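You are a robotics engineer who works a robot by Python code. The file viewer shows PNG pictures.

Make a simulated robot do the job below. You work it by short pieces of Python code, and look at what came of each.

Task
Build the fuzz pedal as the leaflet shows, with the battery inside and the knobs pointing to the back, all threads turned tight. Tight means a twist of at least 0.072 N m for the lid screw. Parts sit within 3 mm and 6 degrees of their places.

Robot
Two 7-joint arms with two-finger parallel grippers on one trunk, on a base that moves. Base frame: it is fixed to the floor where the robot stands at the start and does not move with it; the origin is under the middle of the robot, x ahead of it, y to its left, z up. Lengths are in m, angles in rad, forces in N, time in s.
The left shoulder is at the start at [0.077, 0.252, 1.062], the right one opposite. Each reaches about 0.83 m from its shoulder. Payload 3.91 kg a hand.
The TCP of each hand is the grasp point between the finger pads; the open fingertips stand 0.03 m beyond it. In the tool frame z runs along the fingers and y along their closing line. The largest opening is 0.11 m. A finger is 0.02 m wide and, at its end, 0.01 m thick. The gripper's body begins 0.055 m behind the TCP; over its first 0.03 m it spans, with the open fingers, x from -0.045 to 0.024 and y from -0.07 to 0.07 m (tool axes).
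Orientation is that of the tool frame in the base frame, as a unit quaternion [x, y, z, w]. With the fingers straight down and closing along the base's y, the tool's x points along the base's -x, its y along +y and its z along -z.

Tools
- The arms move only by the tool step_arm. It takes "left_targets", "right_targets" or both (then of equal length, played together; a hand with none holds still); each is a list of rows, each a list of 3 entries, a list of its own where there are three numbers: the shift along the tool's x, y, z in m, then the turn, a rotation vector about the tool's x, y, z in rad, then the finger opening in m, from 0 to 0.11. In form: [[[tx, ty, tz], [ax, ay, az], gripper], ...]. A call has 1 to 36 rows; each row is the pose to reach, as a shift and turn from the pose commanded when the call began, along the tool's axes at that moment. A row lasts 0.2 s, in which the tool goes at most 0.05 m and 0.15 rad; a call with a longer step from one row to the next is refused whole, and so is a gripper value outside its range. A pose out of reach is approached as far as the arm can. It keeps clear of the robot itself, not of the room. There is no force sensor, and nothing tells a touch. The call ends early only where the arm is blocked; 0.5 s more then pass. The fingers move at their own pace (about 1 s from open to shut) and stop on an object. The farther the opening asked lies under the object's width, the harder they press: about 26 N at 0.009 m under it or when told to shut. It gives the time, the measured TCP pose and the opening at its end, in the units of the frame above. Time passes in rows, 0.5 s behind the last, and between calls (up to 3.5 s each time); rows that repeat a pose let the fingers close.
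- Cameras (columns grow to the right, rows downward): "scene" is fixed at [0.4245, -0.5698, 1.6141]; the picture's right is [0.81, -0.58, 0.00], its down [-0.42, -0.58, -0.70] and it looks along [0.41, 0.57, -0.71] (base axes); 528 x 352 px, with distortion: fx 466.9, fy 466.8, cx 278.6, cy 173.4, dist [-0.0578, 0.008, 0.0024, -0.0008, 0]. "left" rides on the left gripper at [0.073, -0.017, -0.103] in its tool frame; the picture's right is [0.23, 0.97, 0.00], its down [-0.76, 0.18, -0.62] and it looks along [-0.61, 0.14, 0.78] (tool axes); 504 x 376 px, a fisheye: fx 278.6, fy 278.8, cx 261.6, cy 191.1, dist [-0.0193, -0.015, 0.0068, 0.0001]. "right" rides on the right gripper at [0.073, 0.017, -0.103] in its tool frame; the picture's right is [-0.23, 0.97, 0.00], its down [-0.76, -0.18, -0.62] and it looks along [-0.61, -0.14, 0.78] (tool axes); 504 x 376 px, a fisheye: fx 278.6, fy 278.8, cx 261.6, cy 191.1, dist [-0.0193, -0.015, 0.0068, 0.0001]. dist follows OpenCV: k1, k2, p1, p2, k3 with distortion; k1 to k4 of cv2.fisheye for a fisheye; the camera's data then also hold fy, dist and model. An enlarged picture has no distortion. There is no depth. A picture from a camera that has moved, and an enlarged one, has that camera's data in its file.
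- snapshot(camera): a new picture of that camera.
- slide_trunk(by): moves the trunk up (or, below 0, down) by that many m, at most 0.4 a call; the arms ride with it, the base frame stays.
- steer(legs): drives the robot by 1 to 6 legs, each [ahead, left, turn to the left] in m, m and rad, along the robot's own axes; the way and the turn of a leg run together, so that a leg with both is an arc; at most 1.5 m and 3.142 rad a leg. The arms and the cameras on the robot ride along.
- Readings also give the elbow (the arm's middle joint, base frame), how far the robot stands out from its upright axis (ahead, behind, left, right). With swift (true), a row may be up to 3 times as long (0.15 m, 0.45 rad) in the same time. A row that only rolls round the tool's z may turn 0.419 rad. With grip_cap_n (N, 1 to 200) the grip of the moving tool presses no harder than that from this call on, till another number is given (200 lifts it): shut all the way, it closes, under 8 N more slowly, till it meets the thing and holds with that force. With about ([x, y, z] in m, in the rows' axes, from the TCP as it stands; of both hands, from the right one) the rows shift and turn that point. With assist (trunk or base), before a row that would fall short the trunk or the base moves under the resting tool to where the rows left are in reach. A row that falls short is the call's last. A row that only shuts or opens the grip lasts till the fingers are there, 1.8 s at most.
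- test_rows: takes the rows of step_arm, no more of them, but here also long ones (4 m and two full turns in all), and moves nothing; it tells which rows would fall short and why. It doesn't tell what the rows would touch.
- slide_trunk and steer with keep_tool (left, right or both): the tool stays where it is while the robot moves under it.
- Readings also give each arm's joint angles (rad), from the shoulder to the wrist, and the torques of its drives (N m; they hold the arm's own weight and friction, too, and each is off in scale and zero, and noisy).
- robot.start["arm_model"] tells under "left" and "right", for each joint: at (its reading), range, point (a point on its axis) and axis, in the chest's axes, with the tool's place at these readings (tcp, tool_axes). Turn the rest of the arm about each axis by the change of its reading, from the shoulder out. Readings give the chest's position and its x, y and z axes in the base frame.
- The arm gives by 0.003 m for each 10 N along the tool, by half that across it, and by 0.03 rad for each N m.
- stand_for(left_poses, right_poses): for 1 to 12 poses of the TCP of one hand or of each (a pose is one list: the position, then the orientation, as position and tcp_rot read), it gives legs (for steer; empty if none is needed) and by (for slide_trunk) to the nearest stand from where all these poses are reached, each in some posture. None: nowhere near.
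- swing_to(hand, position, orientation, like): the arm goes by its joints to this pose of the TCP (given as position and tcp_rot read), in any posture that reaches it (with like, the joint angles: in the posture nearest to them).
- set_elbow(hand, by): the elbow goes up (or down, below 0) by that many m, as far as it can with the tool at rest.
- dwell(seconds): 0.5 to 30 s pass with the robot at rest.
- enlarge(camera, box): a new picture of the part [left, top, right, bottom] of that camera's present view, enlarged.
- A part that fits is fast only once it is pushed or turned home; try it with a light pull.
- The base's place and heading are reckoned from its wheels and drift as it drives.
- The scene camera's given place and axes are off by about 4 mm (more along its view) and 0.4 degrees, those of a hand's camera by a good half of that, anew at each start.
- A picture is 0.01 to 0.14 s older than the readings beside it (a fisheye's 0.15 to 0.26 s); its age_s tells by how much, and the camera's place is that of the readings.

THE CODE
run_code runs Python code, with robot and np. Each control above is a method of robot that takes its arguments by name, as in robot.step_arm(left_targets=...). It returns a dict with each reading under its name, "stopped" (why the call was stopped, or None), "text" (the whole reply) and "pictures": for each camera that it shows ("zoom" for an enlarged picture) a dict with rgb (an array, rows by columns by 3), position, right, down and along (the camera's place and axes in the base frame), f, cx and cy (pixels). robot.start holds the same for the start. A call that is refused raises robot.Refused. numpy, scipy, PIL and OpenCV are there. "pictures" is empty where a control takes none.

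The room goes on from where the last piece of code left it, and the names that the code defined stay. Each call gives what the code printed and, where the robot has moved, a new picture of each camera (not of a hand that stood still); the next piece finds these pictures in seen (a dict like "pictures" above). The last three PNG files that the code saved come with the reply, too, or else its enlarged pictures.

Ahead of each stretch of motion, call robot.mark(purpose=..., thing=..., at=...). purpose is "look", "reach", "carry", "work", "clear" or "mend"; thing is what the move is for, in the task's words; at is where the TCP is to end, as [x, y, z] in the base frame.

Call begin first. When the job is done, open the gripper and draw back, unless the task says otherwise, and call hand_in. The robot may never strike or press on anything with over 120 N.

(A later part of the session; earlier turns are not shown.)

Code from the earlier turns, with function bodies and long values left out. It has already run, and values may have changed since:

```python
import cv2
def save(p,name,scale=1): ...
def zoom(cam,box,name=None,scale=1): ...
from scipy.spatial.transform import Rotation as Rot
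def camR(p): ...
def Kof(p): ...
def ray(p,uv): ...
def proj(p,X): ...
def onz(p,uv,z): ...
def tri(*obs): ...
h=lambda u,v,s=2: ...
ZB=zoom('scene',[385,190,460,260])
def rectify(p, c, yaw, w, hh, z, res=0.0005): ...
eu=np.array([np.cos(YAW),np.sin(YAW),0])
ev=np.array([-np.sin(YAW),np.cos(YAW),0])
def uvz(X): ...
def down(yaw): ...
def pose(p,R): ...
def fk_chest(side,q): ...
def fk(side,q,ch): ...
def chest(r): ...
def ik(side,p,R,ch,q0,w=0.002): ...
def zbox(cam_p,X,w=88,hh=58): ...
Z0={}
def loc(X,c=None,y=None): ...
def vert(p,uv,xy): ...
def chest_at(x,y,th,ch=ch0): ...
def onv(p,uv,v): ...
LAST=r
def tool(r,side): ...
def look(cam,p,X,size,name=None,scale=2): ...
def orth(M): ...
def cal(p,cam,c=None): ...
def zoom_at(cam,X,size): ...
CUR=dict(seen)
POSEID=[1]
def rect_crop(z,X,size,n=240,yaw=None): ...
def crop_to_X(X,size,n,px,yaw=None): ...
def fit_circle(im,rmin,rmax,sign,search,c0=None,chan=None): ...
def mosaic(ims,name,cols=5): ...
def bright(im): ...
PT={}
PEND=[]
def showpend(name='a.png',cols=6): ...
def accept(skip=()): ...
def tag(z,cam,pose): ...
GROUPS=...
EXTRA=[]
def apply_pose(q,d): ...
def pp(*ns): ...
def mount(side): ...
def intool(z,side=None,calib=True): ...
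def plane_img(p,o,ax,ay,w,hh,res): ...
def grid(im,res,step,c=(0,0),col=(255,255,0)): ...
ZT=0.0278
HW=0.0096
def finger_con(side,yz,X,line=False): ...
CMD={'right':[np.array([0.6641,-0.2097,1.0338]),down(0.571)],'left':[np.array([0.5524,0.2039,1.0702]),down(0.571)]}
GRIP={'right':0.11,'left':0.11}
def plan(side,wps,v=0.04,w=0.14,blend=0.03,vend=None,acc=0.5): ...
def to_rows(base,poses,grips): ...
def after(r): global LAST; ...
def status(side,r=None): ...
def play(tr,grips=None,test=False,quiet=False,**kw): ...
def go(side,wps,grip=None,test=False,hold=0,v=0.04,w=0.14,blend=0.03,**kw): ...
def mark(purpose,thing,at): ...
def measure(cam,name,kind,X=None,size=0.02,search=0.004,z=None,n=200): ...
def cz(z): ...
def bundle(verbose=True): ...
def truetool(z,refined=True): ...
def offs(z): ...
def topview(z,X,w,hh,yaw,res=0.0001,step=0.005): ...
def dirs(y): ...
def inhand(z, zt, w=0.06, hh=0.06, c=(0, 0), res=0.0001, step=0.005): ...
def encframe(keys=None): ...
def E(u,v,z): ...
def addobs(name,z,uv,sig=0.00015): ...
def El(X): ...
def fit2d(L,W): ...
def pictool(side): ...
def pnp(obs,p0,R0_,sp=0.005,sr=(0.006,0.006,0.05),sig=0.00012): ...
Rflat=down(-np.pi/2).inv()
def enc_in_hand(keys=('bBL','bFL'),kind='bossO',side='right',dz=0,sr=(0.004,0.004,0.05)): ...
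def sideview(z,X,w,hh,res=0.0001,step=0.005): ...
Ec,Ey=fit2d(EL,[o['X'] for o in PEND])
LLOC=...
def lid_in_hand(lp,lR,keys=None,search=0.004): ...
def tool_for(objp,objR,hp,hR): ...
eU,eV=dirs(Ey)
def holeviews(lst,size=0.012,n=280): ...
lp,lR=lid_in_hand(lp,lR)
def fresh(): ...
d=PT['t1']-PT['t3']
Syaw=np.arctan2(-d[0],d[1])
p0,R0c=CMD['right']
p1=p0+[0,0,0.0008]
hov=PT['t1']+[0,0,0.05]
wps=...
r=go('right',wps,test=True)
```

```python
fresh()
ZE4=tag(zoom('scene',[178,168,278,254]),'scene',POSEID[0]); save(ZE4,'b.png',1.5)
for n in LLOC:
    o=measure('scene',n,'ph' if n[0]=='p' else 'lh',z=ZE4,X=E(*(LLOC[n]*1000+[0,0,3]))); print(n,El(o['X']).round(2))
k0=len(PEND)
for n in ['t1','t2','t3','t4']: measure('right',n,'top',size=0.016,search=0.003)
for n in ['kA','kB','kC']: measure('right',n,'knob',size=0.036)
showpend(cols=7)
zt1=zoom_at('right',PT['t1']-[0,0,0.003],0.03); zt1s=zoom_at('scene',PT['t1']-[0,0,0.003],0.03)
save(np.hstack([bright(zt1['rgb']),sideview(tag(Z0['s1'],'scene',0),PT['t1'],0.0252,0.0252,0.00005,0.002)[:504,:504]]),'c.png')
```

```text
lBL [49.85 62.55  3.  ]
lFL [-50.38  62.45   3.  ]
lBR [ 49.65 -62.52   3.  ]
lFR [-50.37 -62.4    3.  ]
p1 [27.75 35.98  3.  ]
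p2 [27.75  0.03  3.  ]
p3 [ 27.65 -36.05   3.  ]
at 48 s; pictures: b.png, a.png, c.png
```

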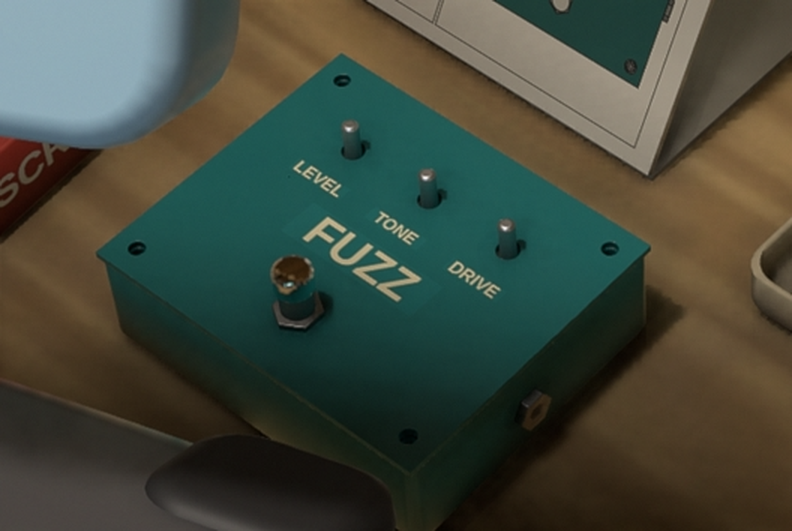

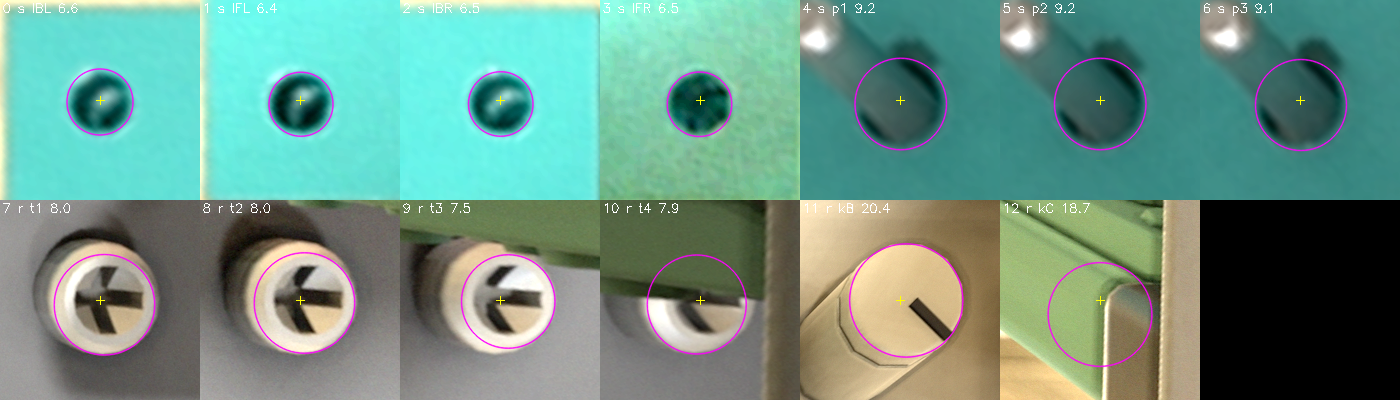

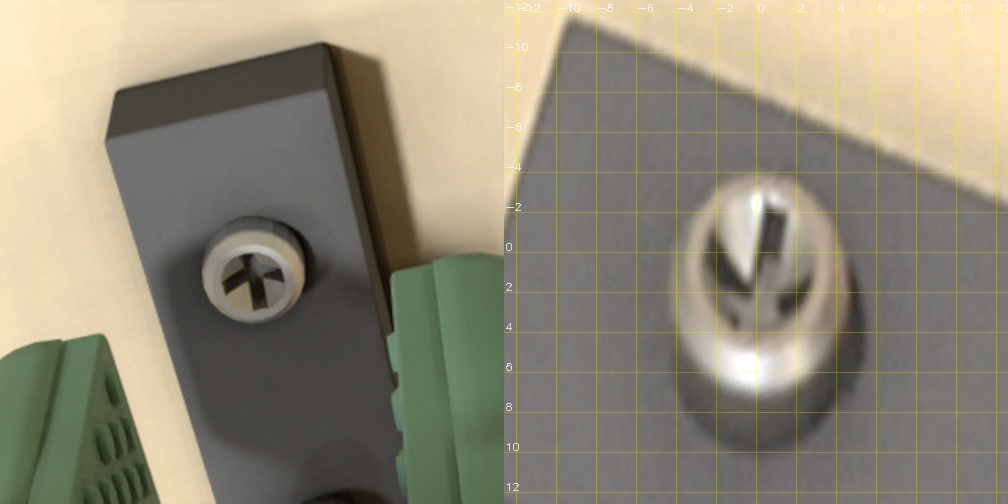

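```python
lidS=[o['X'] for o in PEND[:4]]
accept(skip=[i for i in range(13) if i!=11])
PT['cF']=PT['t1']+[0,0,-0.005]; PT['cB']=PT['t1']+[0,0,-0.005]
addobs('cF',zt1,(106,142),0.0002); addobs('cB',zt1,(324,88),0.0002); addobs('cF',ZB,h(20,398),0.0003); addobs('cB',ZB,h(70,337),0.0003)
addobs('t1',zt1,(255,282)); addobs('t1',ZB,h(104,381),0.0003); addobs('t4',ZB,h(499,613),0.0003)
GROUPS.append(['cF','cB'])
SD=bundle(); pp('cF','cB','t1','t2','t3','t4'); Dp,DR=offs(zt1)
p,R=truetool(zt1); print('t1 in tool',R.inv().apply(PT['t1']-p)*1000,'strip',R.inv().apply(PT['cF']-p)*1000,R.inv().apply(PT['cB']-p)*1000)
save(np.hstack([inhand(zt1,R.inv().apply(PT['t1']-p)[2],0.02,0.02,res=0.00004,step=0.002),topview(ZB,PT['t1'],0.02,0.02,Syaw,0.00004,0.002)[:499+1,:]][:1]),'a.png')
```

```text
scene [ 4.7  5.2 -1.8 -4.6  4.3  3.2] +- [1.7 1.7 0.9 1.6 1.7 1.2]
left [-0.7 -0.5  1.5 -1.7 -0.8 -0.5] +- [0.3 0.4 0.4 2.1 2.  2. ]
right [ 2.1 -0.4  0.6  1.3  0.4 -3.1] +- [0.3 0.4 0.5 1.9 1.8 1.8]
cost 25.9 rms mm 0.092 worst [('cB', 'scene', 0, 0.33), ('t1', 'scene', 0, 0.31), ('nBR', 'scene', 0, 0.28), ('cF', 'scene', 0, 0.27), ('s3', 'right', 2, 0.2)]
{('right', 5): [0.6, -0.6, 0.0, -1.8, -1.4, -1.2], ('right', 6): [1.7, -0.9, -0.5, -2.4, -3.3, 1.7], ('right', 8): [0.3, 0.3, 0.3, 0.5, -1.0, -2.5], ('right', 9): [-0.3, 0.1, 0.3, 0.5, 1.7, -0.8], ('right', 14): [0.8, -0.1, 0.7, 0.8, 0.6, 0.7], ('right', 21): [-0.2, 0.5, 0.2, 1.4, 1.2, 1.3]}
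cF [ 0.9331 -0.2116  0.8341] [0.5 0.5 0.7]
cB [ 0.952  -0.2064  0.8342] [0.5 0.5 0.7]
t1 [ 0.9463 -0.2217  0.8399] [0.5 0.5 0.7]
t2 [ 0.9537 -0.2507  0.8399] [0.5 0.5 0.7]
t3 [ 0.9612 -0.2797  0.8399] [0.5 0.5 0.7]
t4 [ 0.9686 -0.3087  0.8399] [0.7 0.6 0.7]
  true     [ 1.9 -0.3 -0.6] [ 3.8 -2.  -1. ]
  picture  [ 2.1 -0.9 -0.7] [ 2.5 -3.2 -2.3]
  reading  [ 0.5  0.5 -1.4] [ 3.2 -2.5 -1.3]
  fk       [ 0.2 -0.9 -0.6] [ 0.  -1.4 -2.9]
t1 in tool [ 0.5956 -1.8364 49.2418] strip [ 13.6129 -12.139   55.0337] [13.9797  7.5455 55.0514]
at 48 s; pictures: a.png
```

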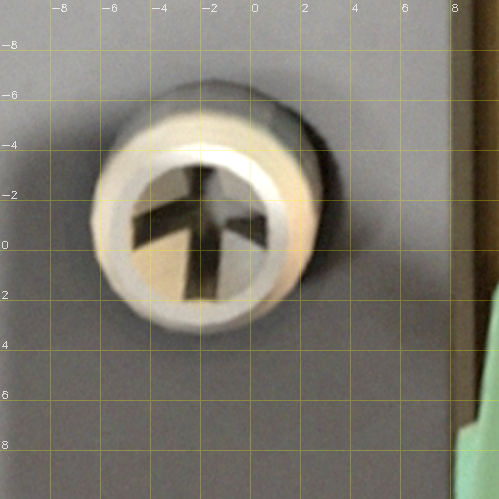

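```python
p0,R0c=CMD['right']; g=p0+R.apply([0.0006,-0.0018,0])+[0,0,-0.0256]
Rg=Rot.from_rotvec([-0.003,0.002,0])*R0c
ps=plan('right',[(g+[0,0,0.008],Rg),(g,Rg)],v=0.015,blend=0.004)
r=play({'right':ps})
fresh(); zt=zoom_at('right',PT['t1']-[0,0,0.002],0.03); zs_=zoom_at('scene',PT['t1']-[0,0,0.001],0.035)
save(np.hstack([bright(zt['rgb']),cv2.resize(bright(zs_['rgb']),(752,504))]),'a.png')
```

```text
right t 49.6 pos [ 0.9454 -0.221   0.8666] err mm [1.1 0.5 2.4] rot mrad [-2.  2. -3.] grip 0.0208 q [2.039, 0.946, -1.471, 1.63, -1.621, 1.602, -0.567] elbow [ 0.66  -0.702  1.049] tq [16.74, 0.96, 6.61, -0.24, 0.0, -0.28, 0.12] chestz 1.0777
at 50 s; pictures: scene, right, a.png
```

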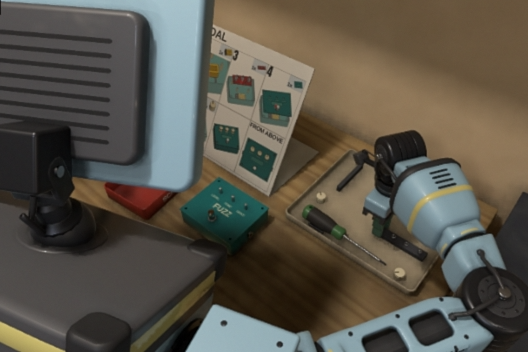

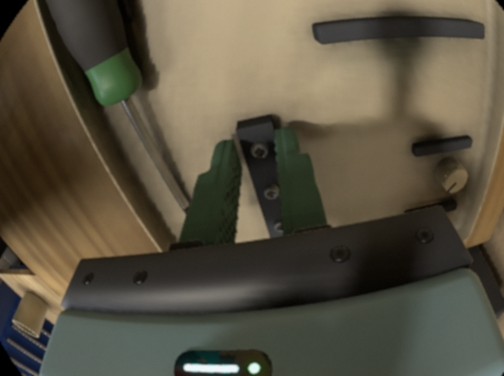

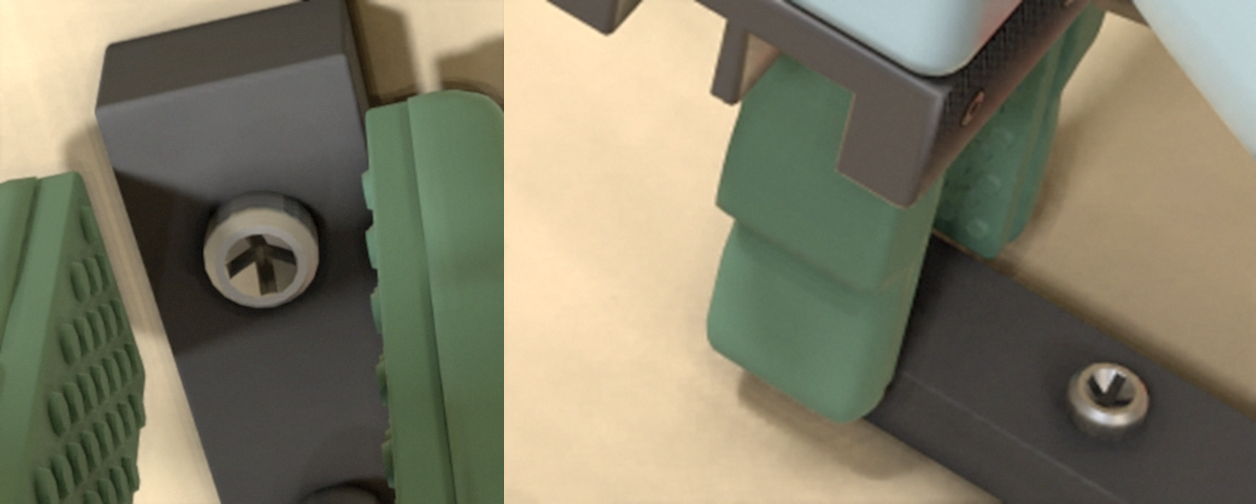

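```python
addobs('cF',zt,(96,111),0.0002); addobs('cB',zt,(345,54),0.0002); addobs('t1',zt,(261,264))
measure('right','kB','knob',size=0.036); measure('right','t2','top',size=0.016,search=0.002); showpend(); accept(skip=(1,))
SD=bundle(False); Dp,DR=offs(zt)
p,R=truetool(zt); print('t1 in tool',R.inv().apply(PT['t1']-p)*1000,'strip',R.inv().apply(PT['cF']-p)*1000,R.inv().apply(PT['cB']-p)*1000)
# side view of the near finger from the scene camera, in the plane of its right face
Su,Sv=dirs(Syaw)
im=plane_img(cz(zs_),p+R.apply([-HW,0,0.025]),R.apply([0,1,0]),R.apply([0,0,1]),0.05,0.03,0.00006)
save(grid(bright(im),0.00006,0.002,(0,0.025)),'b.png')
```

```text
true     [1.  0.6 1.5] [ 1.2  1.9 -2.8]
  picture  [1.6 1.1 1.7] [ 1.9 -0.8 -1.2]
  reading  [1.1 0.5 2.4] [-1.7  1.7 -2.9]
  fk       [-0.2  0.7  3.8] [ 1.5 -0.8 -4.6]
t1 in tool [-0.8989  0.8855 25.8223] strip [12.0802 -9.3228 31.5068] [12.453  10.3716 31.3812]
at 50 s; pictures: a.png, b.png
```

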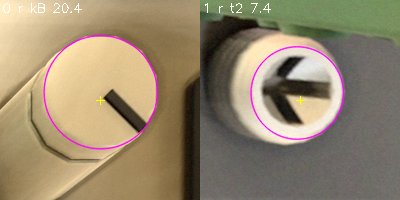

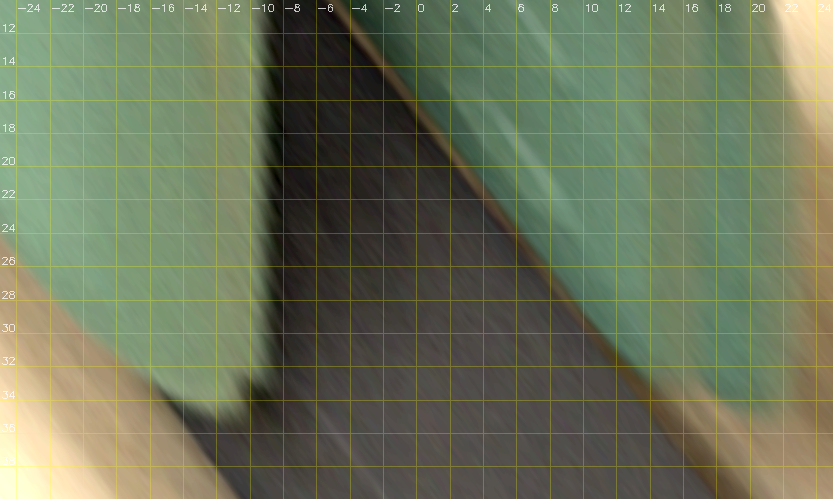

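```python
print(zs_['rgb'].shape)
def draw(z,pts,sc=2,cols=None):
    im=cv2.resize(bright(z['rgb']),None,fx=sc,fy=sc,interpolation=cv2.INTER_CUBIC)
    for k,pl in enumerate(pts):
        uv=np.atleast_2d(proj(cz(z),np.array(pl))); uv=(uv+0.5)*sc-0.5; col=[(255,0,255),(255,255,0),(0,255,255),(255,0,0)][k%4]
        if len(uv)==1: cv2.drawMarker(im,tuple(np.round(uv[0]).astype(int).tolist()),col,0,12)
        else: cv2.polylines(im,[np.round(uv*16).astype(np.int32)],False,col,1,cv2.LINE_AA,4)
    return im
w=0.0104
padN=[p+R.apply(x) for x in [(-HW,-w,0),(-HW,-w,ZT),(HW,-w,ZT),(HW,-w,0)]]; padF=[p+R.apply(x) for x in [(-HW,w,0),(-HW,w,ZT),(HW,w,ZT),(HW,w,0)]]
blk=[PT['cF']-0.1*Sv,PT['cF'],PT['cB'],PT['cB']-0.1*Sv]
save(draw(zs_,[padN,padF,blk,[PT['t2']]]),'a.png'); save(draw(zt,[padN,padF,blk],1.5),'b.png')
```

```text
(354, 528, 3)
at 50 s; pictures: a.png, b.png
```

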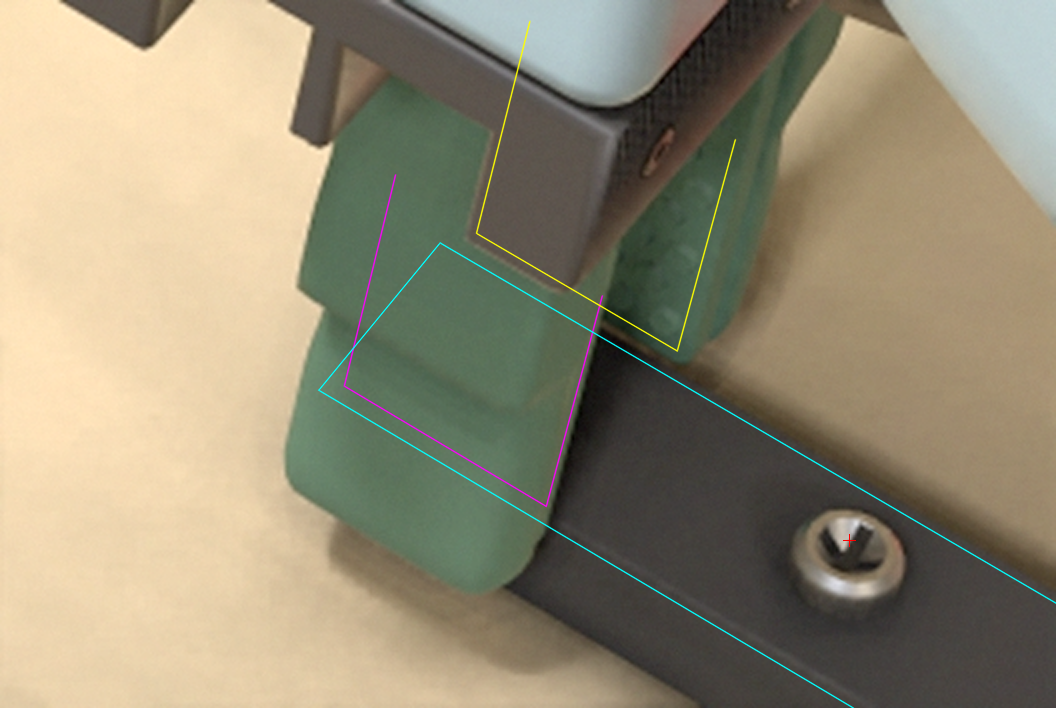

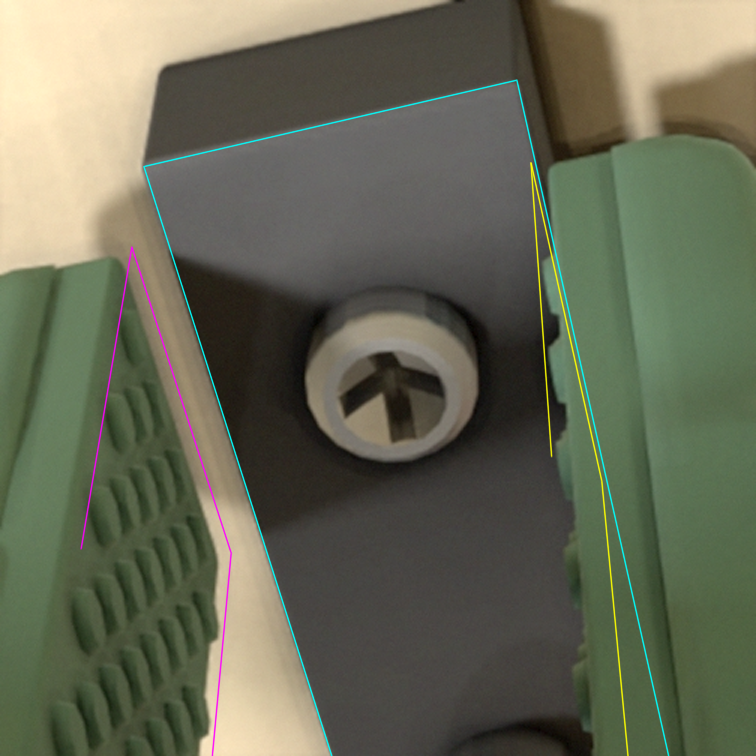

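```python
p0,R0c=CMD['right']; g=p0+R.apply([-0.0007,0.0007,0])
r=play({'right':[(g,R0c)]*3},{'right':[0.021,0.0,0.0]})
fresh(); zt=zoom_at('right',PT['t1']-[0,0,0.002],0.03); zs_=zoom_at('scene',PT['t1']-[0,0,0.001],0.035)
save(np.hstack([bright(zt['rgb']),cv2.resize(bright(zs_['rgb']),(752,504))]),'a.png')
```

```text
right t 50.5 pos [ 0.9441 -0.2206  0.8673] err mm [-1.   1.4  3.1] rot mrad [ 3. -2. -3.] grip 0.0079 q [2.037, 0.949, -1.47, 1.632, -1.623, 1.599, -0.571] elbow [ 0.657 -0.703  1.048] tq [15.31, 1.23, 5.81, -1.1, -0.06, 0.27, 0.13] chestz 1.0777
at 51 s; pictures: scene, right, a.png
```

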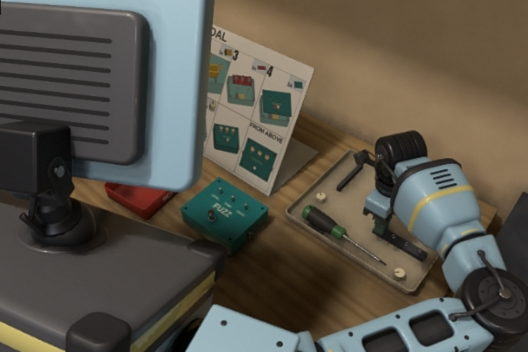

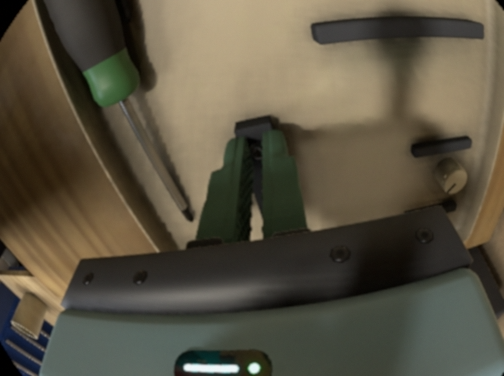

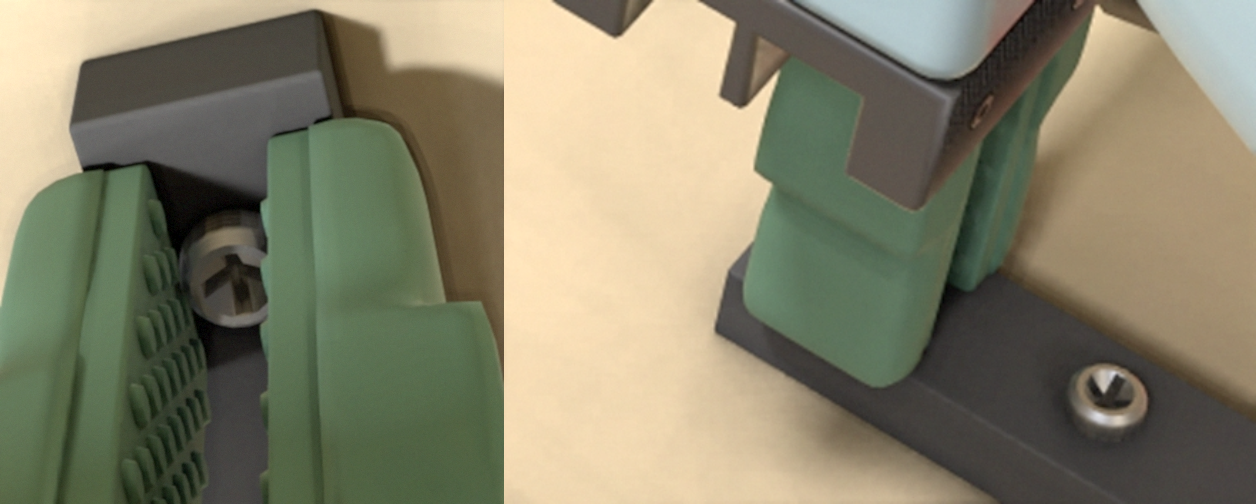

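```python
ZT=0.030; HW=0.00975; w=0.0560
EXTRA[:]=[finger_con('right',(-57.35,27.1),(HW,-w,ZT)),finger_con('right',(53.1,26.7),(HW,w,ZT)),finger_con('right',(-40.1,-3.3),(-HW,-w,ZT)),finger_con('right',(-57.4,-25),(HW,-w,0),1),finger_con('right',(53.0,-25),(HW,w,0),1),
 finger_con('left',(-54.8,27.2),(HW,-w,ZT)),finger_con('left',(56.3,27.2),(HW,w,ZT)),finger_con('left',(-46,-3.0),(-HW,-w,ZT)),finger_con('left',(39.1,-3.2),(-HW,w,ZT)),finger_con('left',(-54.7,-25),(HW,-w,0),1),finger_con('left',(56.2,-25),(HW,w,0),1)]
addobs('cF',zt,(71,128),0.0002); addobs('cB',zt,(317,68),0.0002)
SD=bundle(); pp('cF','t1','kA','bBL'); Dp,DR=offs(zt)
p,R=truetool(zt); print('t1 in tool',R.inv().apply(PT['t1']-p)*1000,'strip',R.inv().apply(PT['cF']-p)*1000)
def lid_scene(z=None,keys=('lBL','lFL','lBR','lFR'),show=True):
    global Ec,Ey,eU,eV
    z=z or tag(zoom('scene',[178,168,278,254]),'scene',POSEID[0]); k=len(PEND); Xs=[]
    for n in keys: Xs.append(measure('scene',n,'ph' if n[0]=='p' else 'lh',z=z,X=E(*(LLOC[n]*1000+[0,0,3])))['X'])
    del PEND[k:]
    c,y=fit2d([LLOC[n] for n in keys],Xs); print('moved',El(c)[:2].round(2),round(np.degrees(y-Ey),2)); Ec=np.r_[c[:2],Ec[2]]; Ey=y; eU,eV=dirs(Ey)
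Ec[2]=PT['bBL'][2]; lid_scene(); print(Ec)
save(inhand(zt,0.0268,0.02,0.02,res=0.00005,step=0.002),'a.png')
```

```text
scene [ 5.6  5.7 -1.6 -4.2  2.9  1.4] +- [1.7 1.7 0.9 1.6 1.7 1.1]
left [-0.8 -1.5  0.8 -1.5 -0.4 -1.1] +- [0.3 0.4 0.4 2.1 2.  2. ]
right [ 2.  -1.4  0.   1.3  0.9 -4. ] +- [0.3 0.4 0.5 1.8 1.8 1.7]
cost 25.4 rms mm 0.092 worst [('cB', 'scene', 0, 0.31), ('cF', 'scene', 0, 0.3), ('t1', 'scene', 0, 0.28), ('nBR', 'scene', 0, 0.26), ('s3', 'right', 2, 0.23)]
{('right', 8): [0.2, 0.1, 0.4, -0.1, -0.6, -1.6], ('right', 9): [-0.5, -0.2, 0.3, 0.1, 2.0, 0.0], ('right', 14): [0.6, -0.4, 0.8, 0.3, 0.8, 1.7], ('right', 21): [-0.2, 0.2, 0.3, 0.2, 1.1, 2.3], ('right', 22): [-0.2, -0.7, -0.2, -1.8, 3.1, -1.0], ('right', 23): [0.7, 0.4, -0.1, 1.4, -2.6, 0.4]}
cF [ 0.9331 -0.211   0.834 ] [0.4 0.4 0.7]
t1 [ 0.9462 -0.221   0.8397] [0.4 0.4 0.7]
kA [ 0.9017 -0.0788  0.8399] [0.4 0.4 0.7]
bBL [0.734  0.07   0.8606] [0.5 0.4 0.6]
  true     [0.8 1.1 1.7] [ 4.  -6.8 -0.9]
  picture  [-0.2  0.6  1.9] [ 2.5 -4.2 -1.2]
  reading  [-1.   1.4  3.1] [ 3.  -2.  -2.9]
  fk       [-0.7  0.5  3.2] [ 3.4 -2.5 -1.6]
t1 in tool [-0.1194  0.1715 26.2091] strip [ 12.8343 -10.0875  31.8097]
moved [-0.78  0.11] 0.11
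[ 0.7007 -0.0033  0.8606]
at 51 s; pictures: a.png
```

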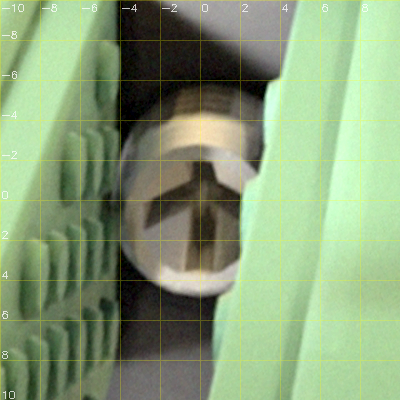

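```python
p0,R0c=CMD['right']
hov=E(-50,-62.5,52)-np.array([0.001,0.0005,0])
mark('carry','lid screw',E(-50,-62.5,38))
Rh=Rot.from_rotvec([-0.003,0,0])*down(Ey-np.pi/2)
wps=[(p0+[0,0,0.03],R0c),(p0+[0,0,0.065]-0.03*eu,R0c),(hov+[0,0,0.035]-0.01*ev+0.01*eu,Rh),(hov,Rh)]
r=go('right',wps,test=True,blend=0.02)
if 'every row' in r['text']: go('right',wps,blend=0.02)
```

```text
13 rows; every row is in reach
right t 53.5 pos [ 0.669  -0.077   0.9147] err mm [0.7 0.4 2.1] rot mrad [-3. -1.  2.] grip 0.0079 q [2.147, 0.452, -1.471, 2.089, -1.501, 1.662, 0.367] elbow [ 0.707 -0.546  1.077] tq [16.13, -0.51, 7.06, -1.18, -0.03, -0.31, 0.08] chestz 1.0786
at 54 s; pictures: scene, right
```

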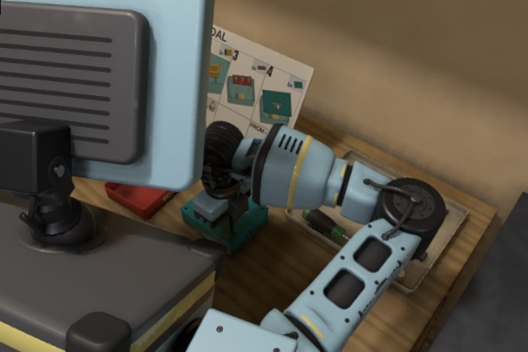

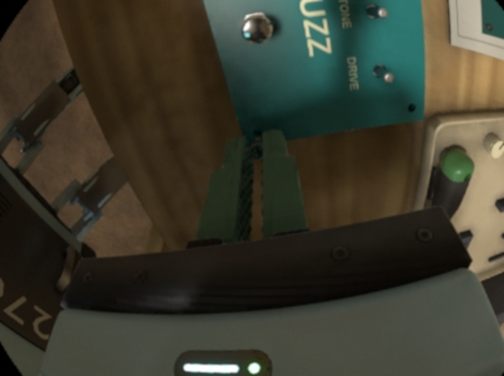

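```python
fresh(); tp,tR=pictool('right'); X=tp+tR.apply([0,0,0.038])
zr=zoom_at('right',X,0.03); zs_=zoom_at('scene',X,0.035); zl_=zoom_at('left',X,0.04)
save(np.hstack([bright(zr['rgb']),bright(zl_['rgb'])]),'a.png'); save(bright(zs_['rgb']),'b.png',1.5)
```

```text
at 54 s; pictures: a.png, b.png
```

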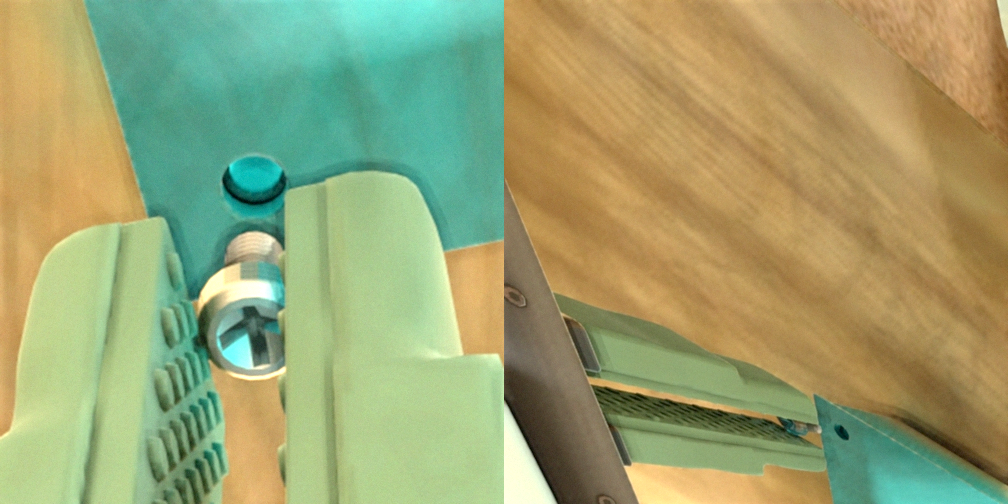

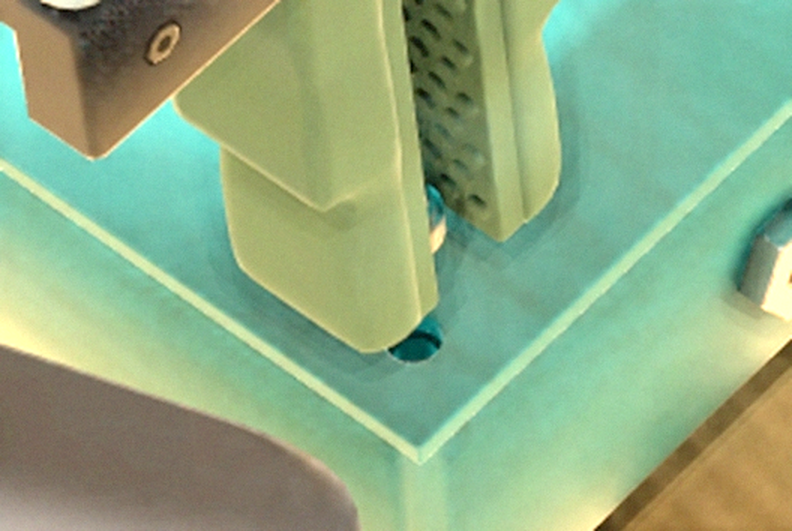

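```python
SHAFT_Z=0.0130
def lid_pnp(side='right',keys=('lFR','lBR'),shafts=(),search=0.003,sr=(0.004,0.004,0.05)):
    tp,tR=pictool(side); ob=[]
    for n in keys:
        o=measure(side,n,'lh',X=E(*(LLOC[n]*1000+[0,0,3])),size=0.018,search=search)
        if o: ob.append((LLOC[n],o['z'],o['uv']))
    for n in shafts:
        o=measure(side,n,'shaft',X=E(*(LLOC[n]*1000+[0,0,3+SHAFT_Z*1000])),size=0.014,search=search)
        if o: ob.append((LLOC[n]+[0,0,SHAFT_Z],o['z'],o['uv']))
    return pnp(ob,tR.inv().apply(E(0,0,3)-tp),tR.inv()*Rot.from_euler('z',Ey),sr=sr,sp=0.002)
ep,eR=lid_pnp(); hole=ep+eR.apply(LLOC['lFR']); print('hole in tool',hole*1000)
for n in ['p2','p3']:
    o=measure('right',n,'shaft',X=E(*(LLOC[n]*1000+[0,0,16])),size=0.014,search=0.003); oo,dd=ray(intool(o['z']),o['uv']); Lo=eR.inv().apply(oo-ep); Ld=eR.inv().apply(dd); print(n,(Lo+Ld*(0.013-Lo[2])/Ld[2])*1000)
showpend(); PEND.clear()
save(np.hstack([inhand(zr,zz,0.016,0.024,c=(0.003,0),res=0.00005,step=0.002) for zz in [0.0262,0.040,hole[2]]]),'b.png')
```

```text
pnp res mm [0. 0.] dx [ 0.5  0.1 -0.  -0.1 -0.   4.9] sd [0.2 0.2 0.4 4.  4.  2.7]
hole in tool [ 0.8018 -0.0399 50.2375]
p2 [27.7819 -0.0404 13.    ]
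p3 [ 28.0457 -36.2073  13.    ]
at 54 s; pictures: a.png, b.png
```

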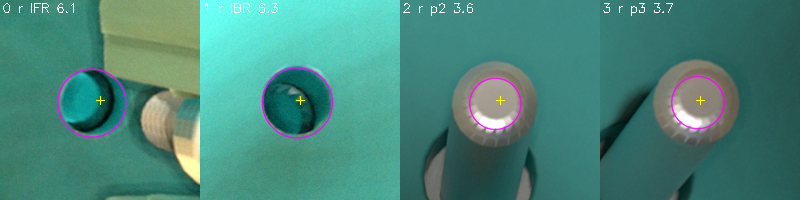

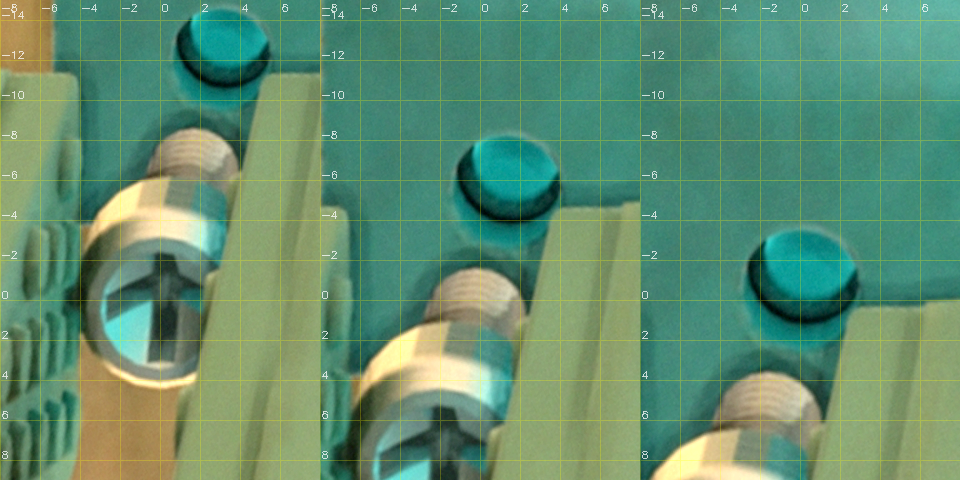

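```python
p0,R0c=CMD['right']; p1=p0+tR.apply([0.0014,0.0001,0])
r=play({'right':[(p1-[0,0,d],R0c) for d in [0.002,0.006,0.008]]})
fresh(); ep,eR=lid_pnp(keys=('lBR',),shafts=('p2','p3')); hole=ep+eR.apply(LLOC['lFR']); print('hole in tool',hole*1000); PEND.clear()
tp,tR=pictool('right'); zr=zoom_at('right',tp+tR.apply([0,0,0.038]),0.02)
save(np.hstack([inhand(zr,zz,0.016,0.024,c=(0.003,0),res=0.00005,step=0.002) for zz in [0.0262,hole[2]]]),'b.png')
```

```text
right t 54.4 pos [ 0.6691 -0.0746  0.9045] err mm [ 1.1  1.4 -0.1] rot mrad [-4. -2.  2.] grip 0.0079 q [2.131, 0.449, -1.484, 2.086, -1.524, 1.651, 0.365] elbow [ 0.706 -0.549  1.071] tq [16.94, -0.35, 6.52, -1.92, -0.01, -0.25, 0.06] chestz 1.0785
pnp res mm [0.06 0.05 0.11] dx [-0.4 -0.   1.2  1.5 -0.  -0.2] sd [0.2 0.3 0.6 3.7 3.5 3. ]
hole in tool [-1.2073 -0.0197 41.2891]
at 54 s; pictures: scene, right, b.png
```

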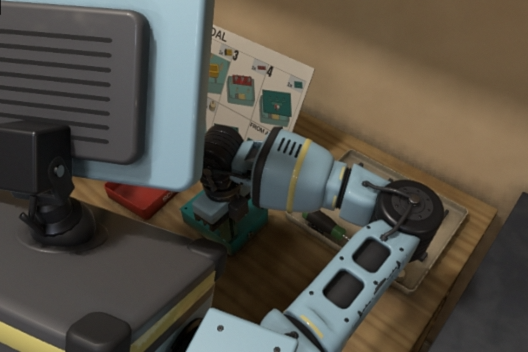

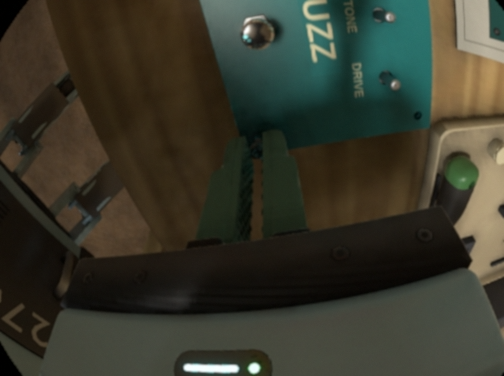

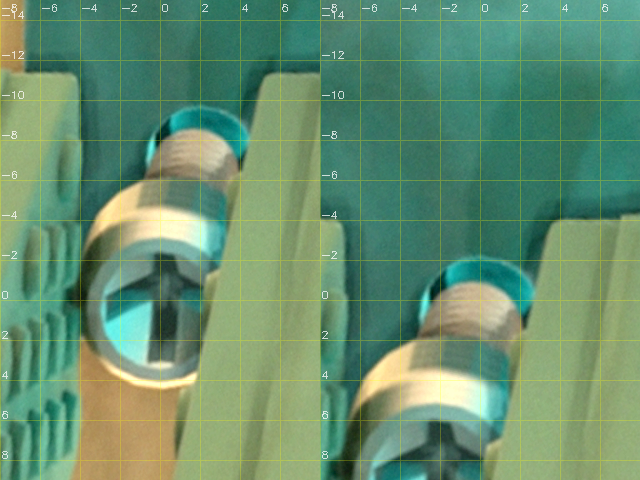

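```python
p0,R0c=CMD['right']
r=play({'right':[(p0-[0,0,d],R0c) for d in [0.002,0.004,0.0055,0.0065]]})
def screw_check(name,keys,shafts,zz=0.0262):
    fresh(); ep,eR=lid_pnp(keys=keys,shafts=shafts); hole=ep+eR.apply(LLOC[name]); print('hole in tool',hole*1000); ims=[o['im'] for o in PEND]; PEND.clear()
    tp,tR=pictool('right'); zr=zoom_at('right',tp+tR.apply([0,0,0.034]),0.02)
    a=np.hstack([inhand(zr,z_,0.016,0.020,c=(0.003,0),res=0.00005,step=0.002) for z_ in [zz,hole[2]]])
    M=np.zeros((400,640+400,3),np.uint8); M[:a.shape[0],:a.shape[1]]=a
    for i,im in enumerate(ims[:4]): M[i//2*200:i//2*200+200,640+i%2*200:840+i%2*200]=im
    save(M,'b.png'); return hole
hole=screw_check('lFR',('lBR',),('p2','p3'))
```

```text
right t 55.6 pos [ 0.6691 -0.0763  0.8982] err mm [ 1.1 -0.3  0.1] rot mrad [-5. -1.  2.] grip 0.0079 q [2.121, 0.449, -1.494, 2.086, -1.538, 1.646, 0.363] elbow [ 0.708 -0.545  1.069] tq [17.32, -0.22, 6.88, -1.98, -0.47, -0.54, 0.1] chestz 1.0786
pnp res mm [0.12 0.09 0.19] dx [-0.1  0.  -1.9  1.8  3.5 -2.7] sd [0.2 0.3 0.6 3.7 3.5 3. ]
hole in tool [-1.0352 -0.4932 33.4928]
at 56 s; pictures: scene, right, b.png
```

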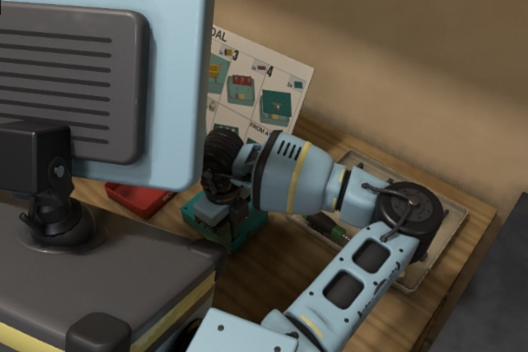

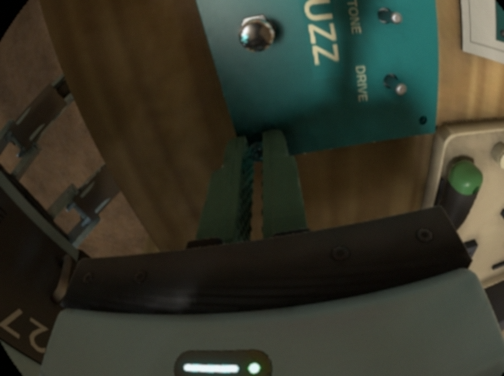

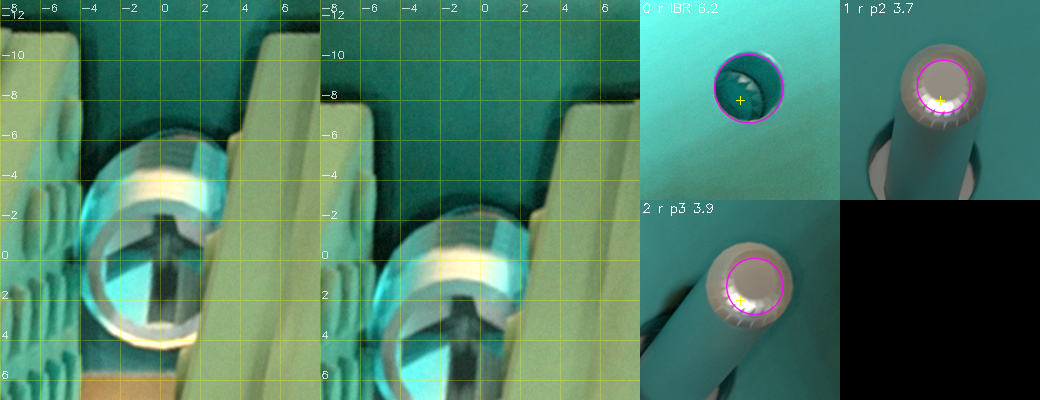

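```python
p0,R0c=CMD['right']
r=play({'right':[(p0-[0,0,d],R0c) for d in [0.001,0.002]]})
hole=screw_check('lFR',('lBR',),('p2','p3'))
```

```text
right t 56.1 pos [ 0.669  -0.0763  0.8981] err mm [ 1.  -0.3  2. ] rot mrad [-4. -2. -0.] grip 0.0079 q [2.121, 0.449, -1.494, 2.089, -1.541, 1.646, 0.368] elbow [ 0.708 -0.545  1.069] tq [14.56, -1.71, 5.99, -1.04, -0.05, -1.01, 0.16] chestz 1.0786
pnp res mm [0.07 0.07 0.13] dx [ 0.2  0.8 -2.2  1.3 -0.8 -0.2] sd [0.2 0.3 0.5 3.7 3.5 3. ]
hole in tool [-0.6287  0.0954 32.908 ]
at 56 s; pictures: scene, b.png
```

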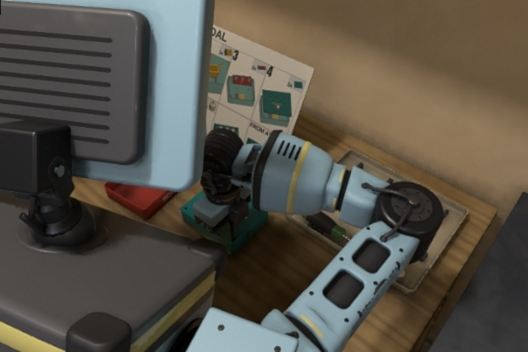

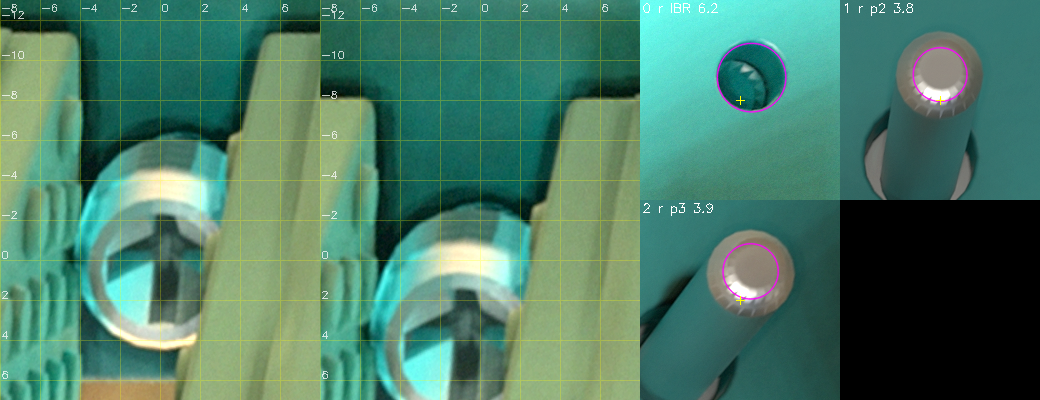

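```python
def roll(side,ang,about=(0,0,0),dz=0.0,grip=None,step=0.40,quiet=False,pre=(),post=()):
    n=max(1,int(np.ceil(abs(ang)/step))); g=GRIP[side] if grip is None else grip
    # gentle first and last rows
    wts=np.ones(n+1) if n>2 else np.ones(n)
    if n>2: wts[0]=wts[-1]=0.5
    fr=np.cumsum(wts)/wts.sum()
    rows=[[[0.,0.,float(dz*f)],[0.,0.,float(ang*f)],float(g)] for f in fr]
    kw={'about':[float(x) for x in about]} if np.any(np.array(about)!=0) else {}
    r=robot.step_arm(**{side+'_targets':rows},**kw)
    p,R=CMD[side]; a=np.array(about,float); R2=R*Rot.from_rotvec([0,0,ang]); CMD[side]=[p+R.apply(a+[0,0,dz])-R2.apply(a),R2]; GRIP[side]=g
    after(r)
    if not quiet: status(side)
    return r
mark('work','lid screw',CMD['right'][0])
r=roll('right',2.4,about=(-0.0006,0,0),dz=0.0)
```

```text
right t 57.9 pos [ 0.6688 -0.0769  0.8975] err mm [0.1 0.  1.4] rot mrad [ 1.  1. -3.] grip 0.0079 q [2.159, 0.459, -1.525, 2.094, -1.518, 1.607, 2.77] elbow [ 0.708 -0.549  1.078] tq [15.73, -0.47, 5.67, -1.36, 0.08, -0.12, 0.12] chestz 1.0765
at 58 s; pictures: scene, right
```

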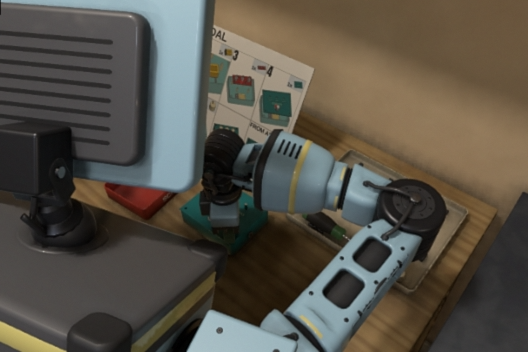

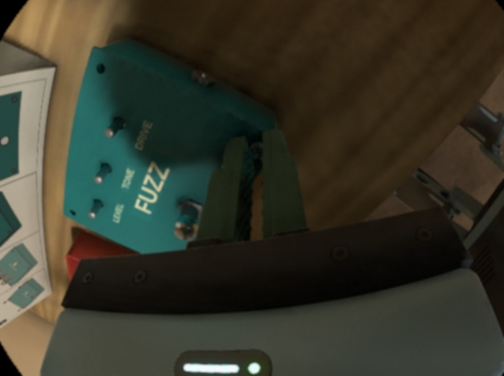

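```python
hole=screw_check('lFR',('lBR','lBL'),('p1','p2','p3'))
lid_scene(keys=('lBR','lFL'))
zs_=zoom_at('scene',E(-50,-62.5,5),0.035); save(bright(zs_['rgb']),'a.png',1.5)
```

```text
pnp res mm [0.47 0.38 0.53 0.78 0.18] dx [  2.4   1.1  -2.4  -6.7 -11.1  19. ] sd [0.1 0.2 0.3 2.6 2.7 1.4]
hole in tool [ 1.4475  0.5942 32.5289]
moved [-2.03 -0.64] -1.58
at 58 s; pictures: b.png, a.png
```

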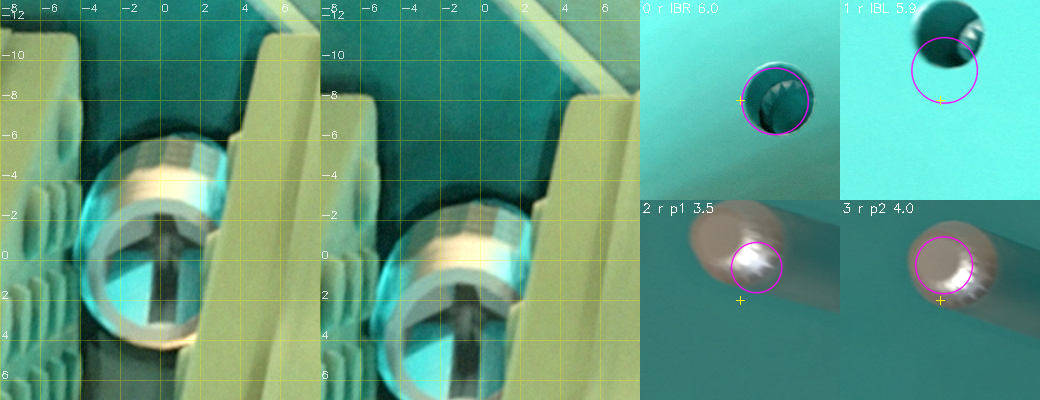

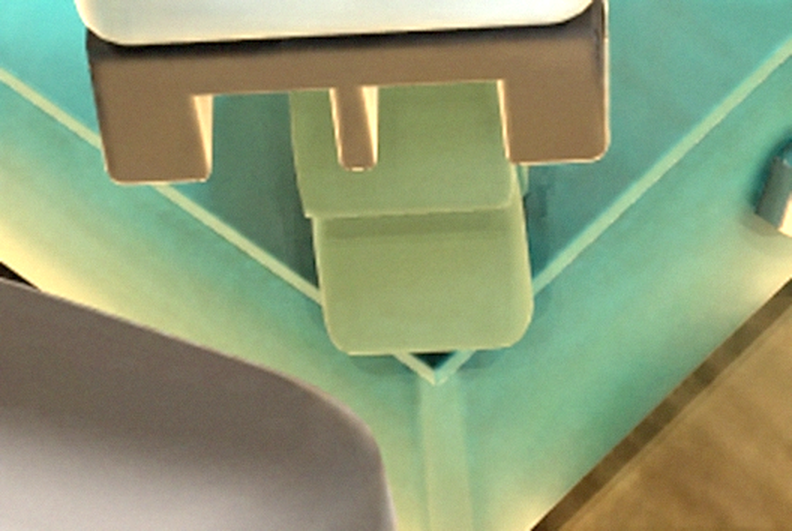

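```python
z=tag(zoom('scene',[178,168,278,254]),'scene',POSEID[0]); save(bright(z['rgb']),'a.png',1.5)
ep,eR=lid_pnp(keys=('lBR','lBL'),shafts=('p2','p3'),search=0.005); hole=ep+eR.apply(LLOC['lFR']); print('hole in tool',hole*1000)
tp,tR=pictool('right'); print('lid by hand',El(tp+tR.apply(ep)),np.degrees((Rot.from_euler('z',-Ey)*tR*eR).as_rotvec()))
for n in ['lBR','lFL','lBL']: print(n,El(measure('scene',n,'lh',z=z,X=E(*(LLOC[n]*1000+[0,0,3])))['X']))
showpend('b.png',7); PEND.clear()
```

```text
pnp res mm [0.19 0.12 0.19 0.12] dx [ 3.8 -0.5 -3.8 -5.5 -4.3 11. ] sd [0.1 0.3 0.3 2.6 2.9 1.4]
hole in tool [ 0.3987  1.166  31.1   ]
lid by hand [ 2.9749 -2.3969  6.7869] [-0.0418  0.398  -0.6332]
lBR [ 49.0053 -62.7249   3.    ]
lFL [-49.5877  62.0101   3.    ]
lBL [51.6381 60.9904  3.    ]
at 58 s; pictures: a.png, b.png
```

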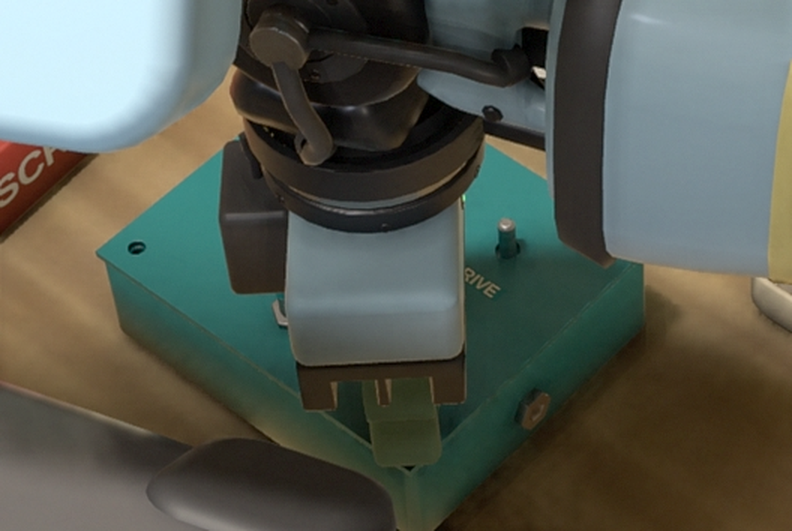

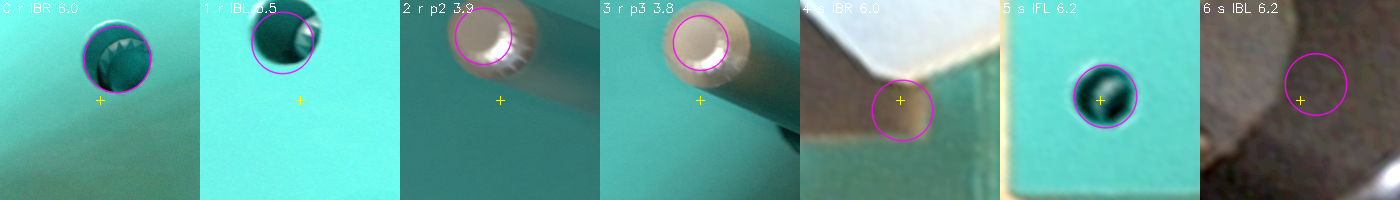

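```python
Ec=np.array([0.7007,-0.0033,0.8606]); Ey=np.radians(15.5); lid_scene(z=ZE4); print(Ec,np.degrees(Ey))
print('age',CUR['right']['age_s'],LAST['time_s'])
r=robot.dwell(seconds=0.5); after(r); status('right')
hole=screw_check('lFR',('lBR','lBL'),('p2','p3'))
```

```text
moved [0.04 0.06] 0.03
[ 0.7007 -0.0032  0.8606] 15.529286632071905
age 0.204 57.9
right t 58.4 pos [ 0.6688 -0.0769  0.8975] err mm [0.1 0.  1.4] rot mrad [ 2.  2. -8.] grip 0.0079 q [2.159, 0.459, -1.525, 2.094, -1.518, 1.607, 2.772] elbow [ 0.708 -0.549  1.078] tq [15.84, -0.36, 6.07, -1.05, 0.1, -0.12, 0.13] chestz 1.0765
pnp res mm [0.06 0.1  0.26 0.18] dx [-0.5  1.4 -3.4 -5.1  2.4  6. ] sd [0.1 0.3 0.3 2.6 2.8 1.4]
hole in tool [-0.4006  0.6896 31.3968]
at 58 s; pictures: scene, b.png
```

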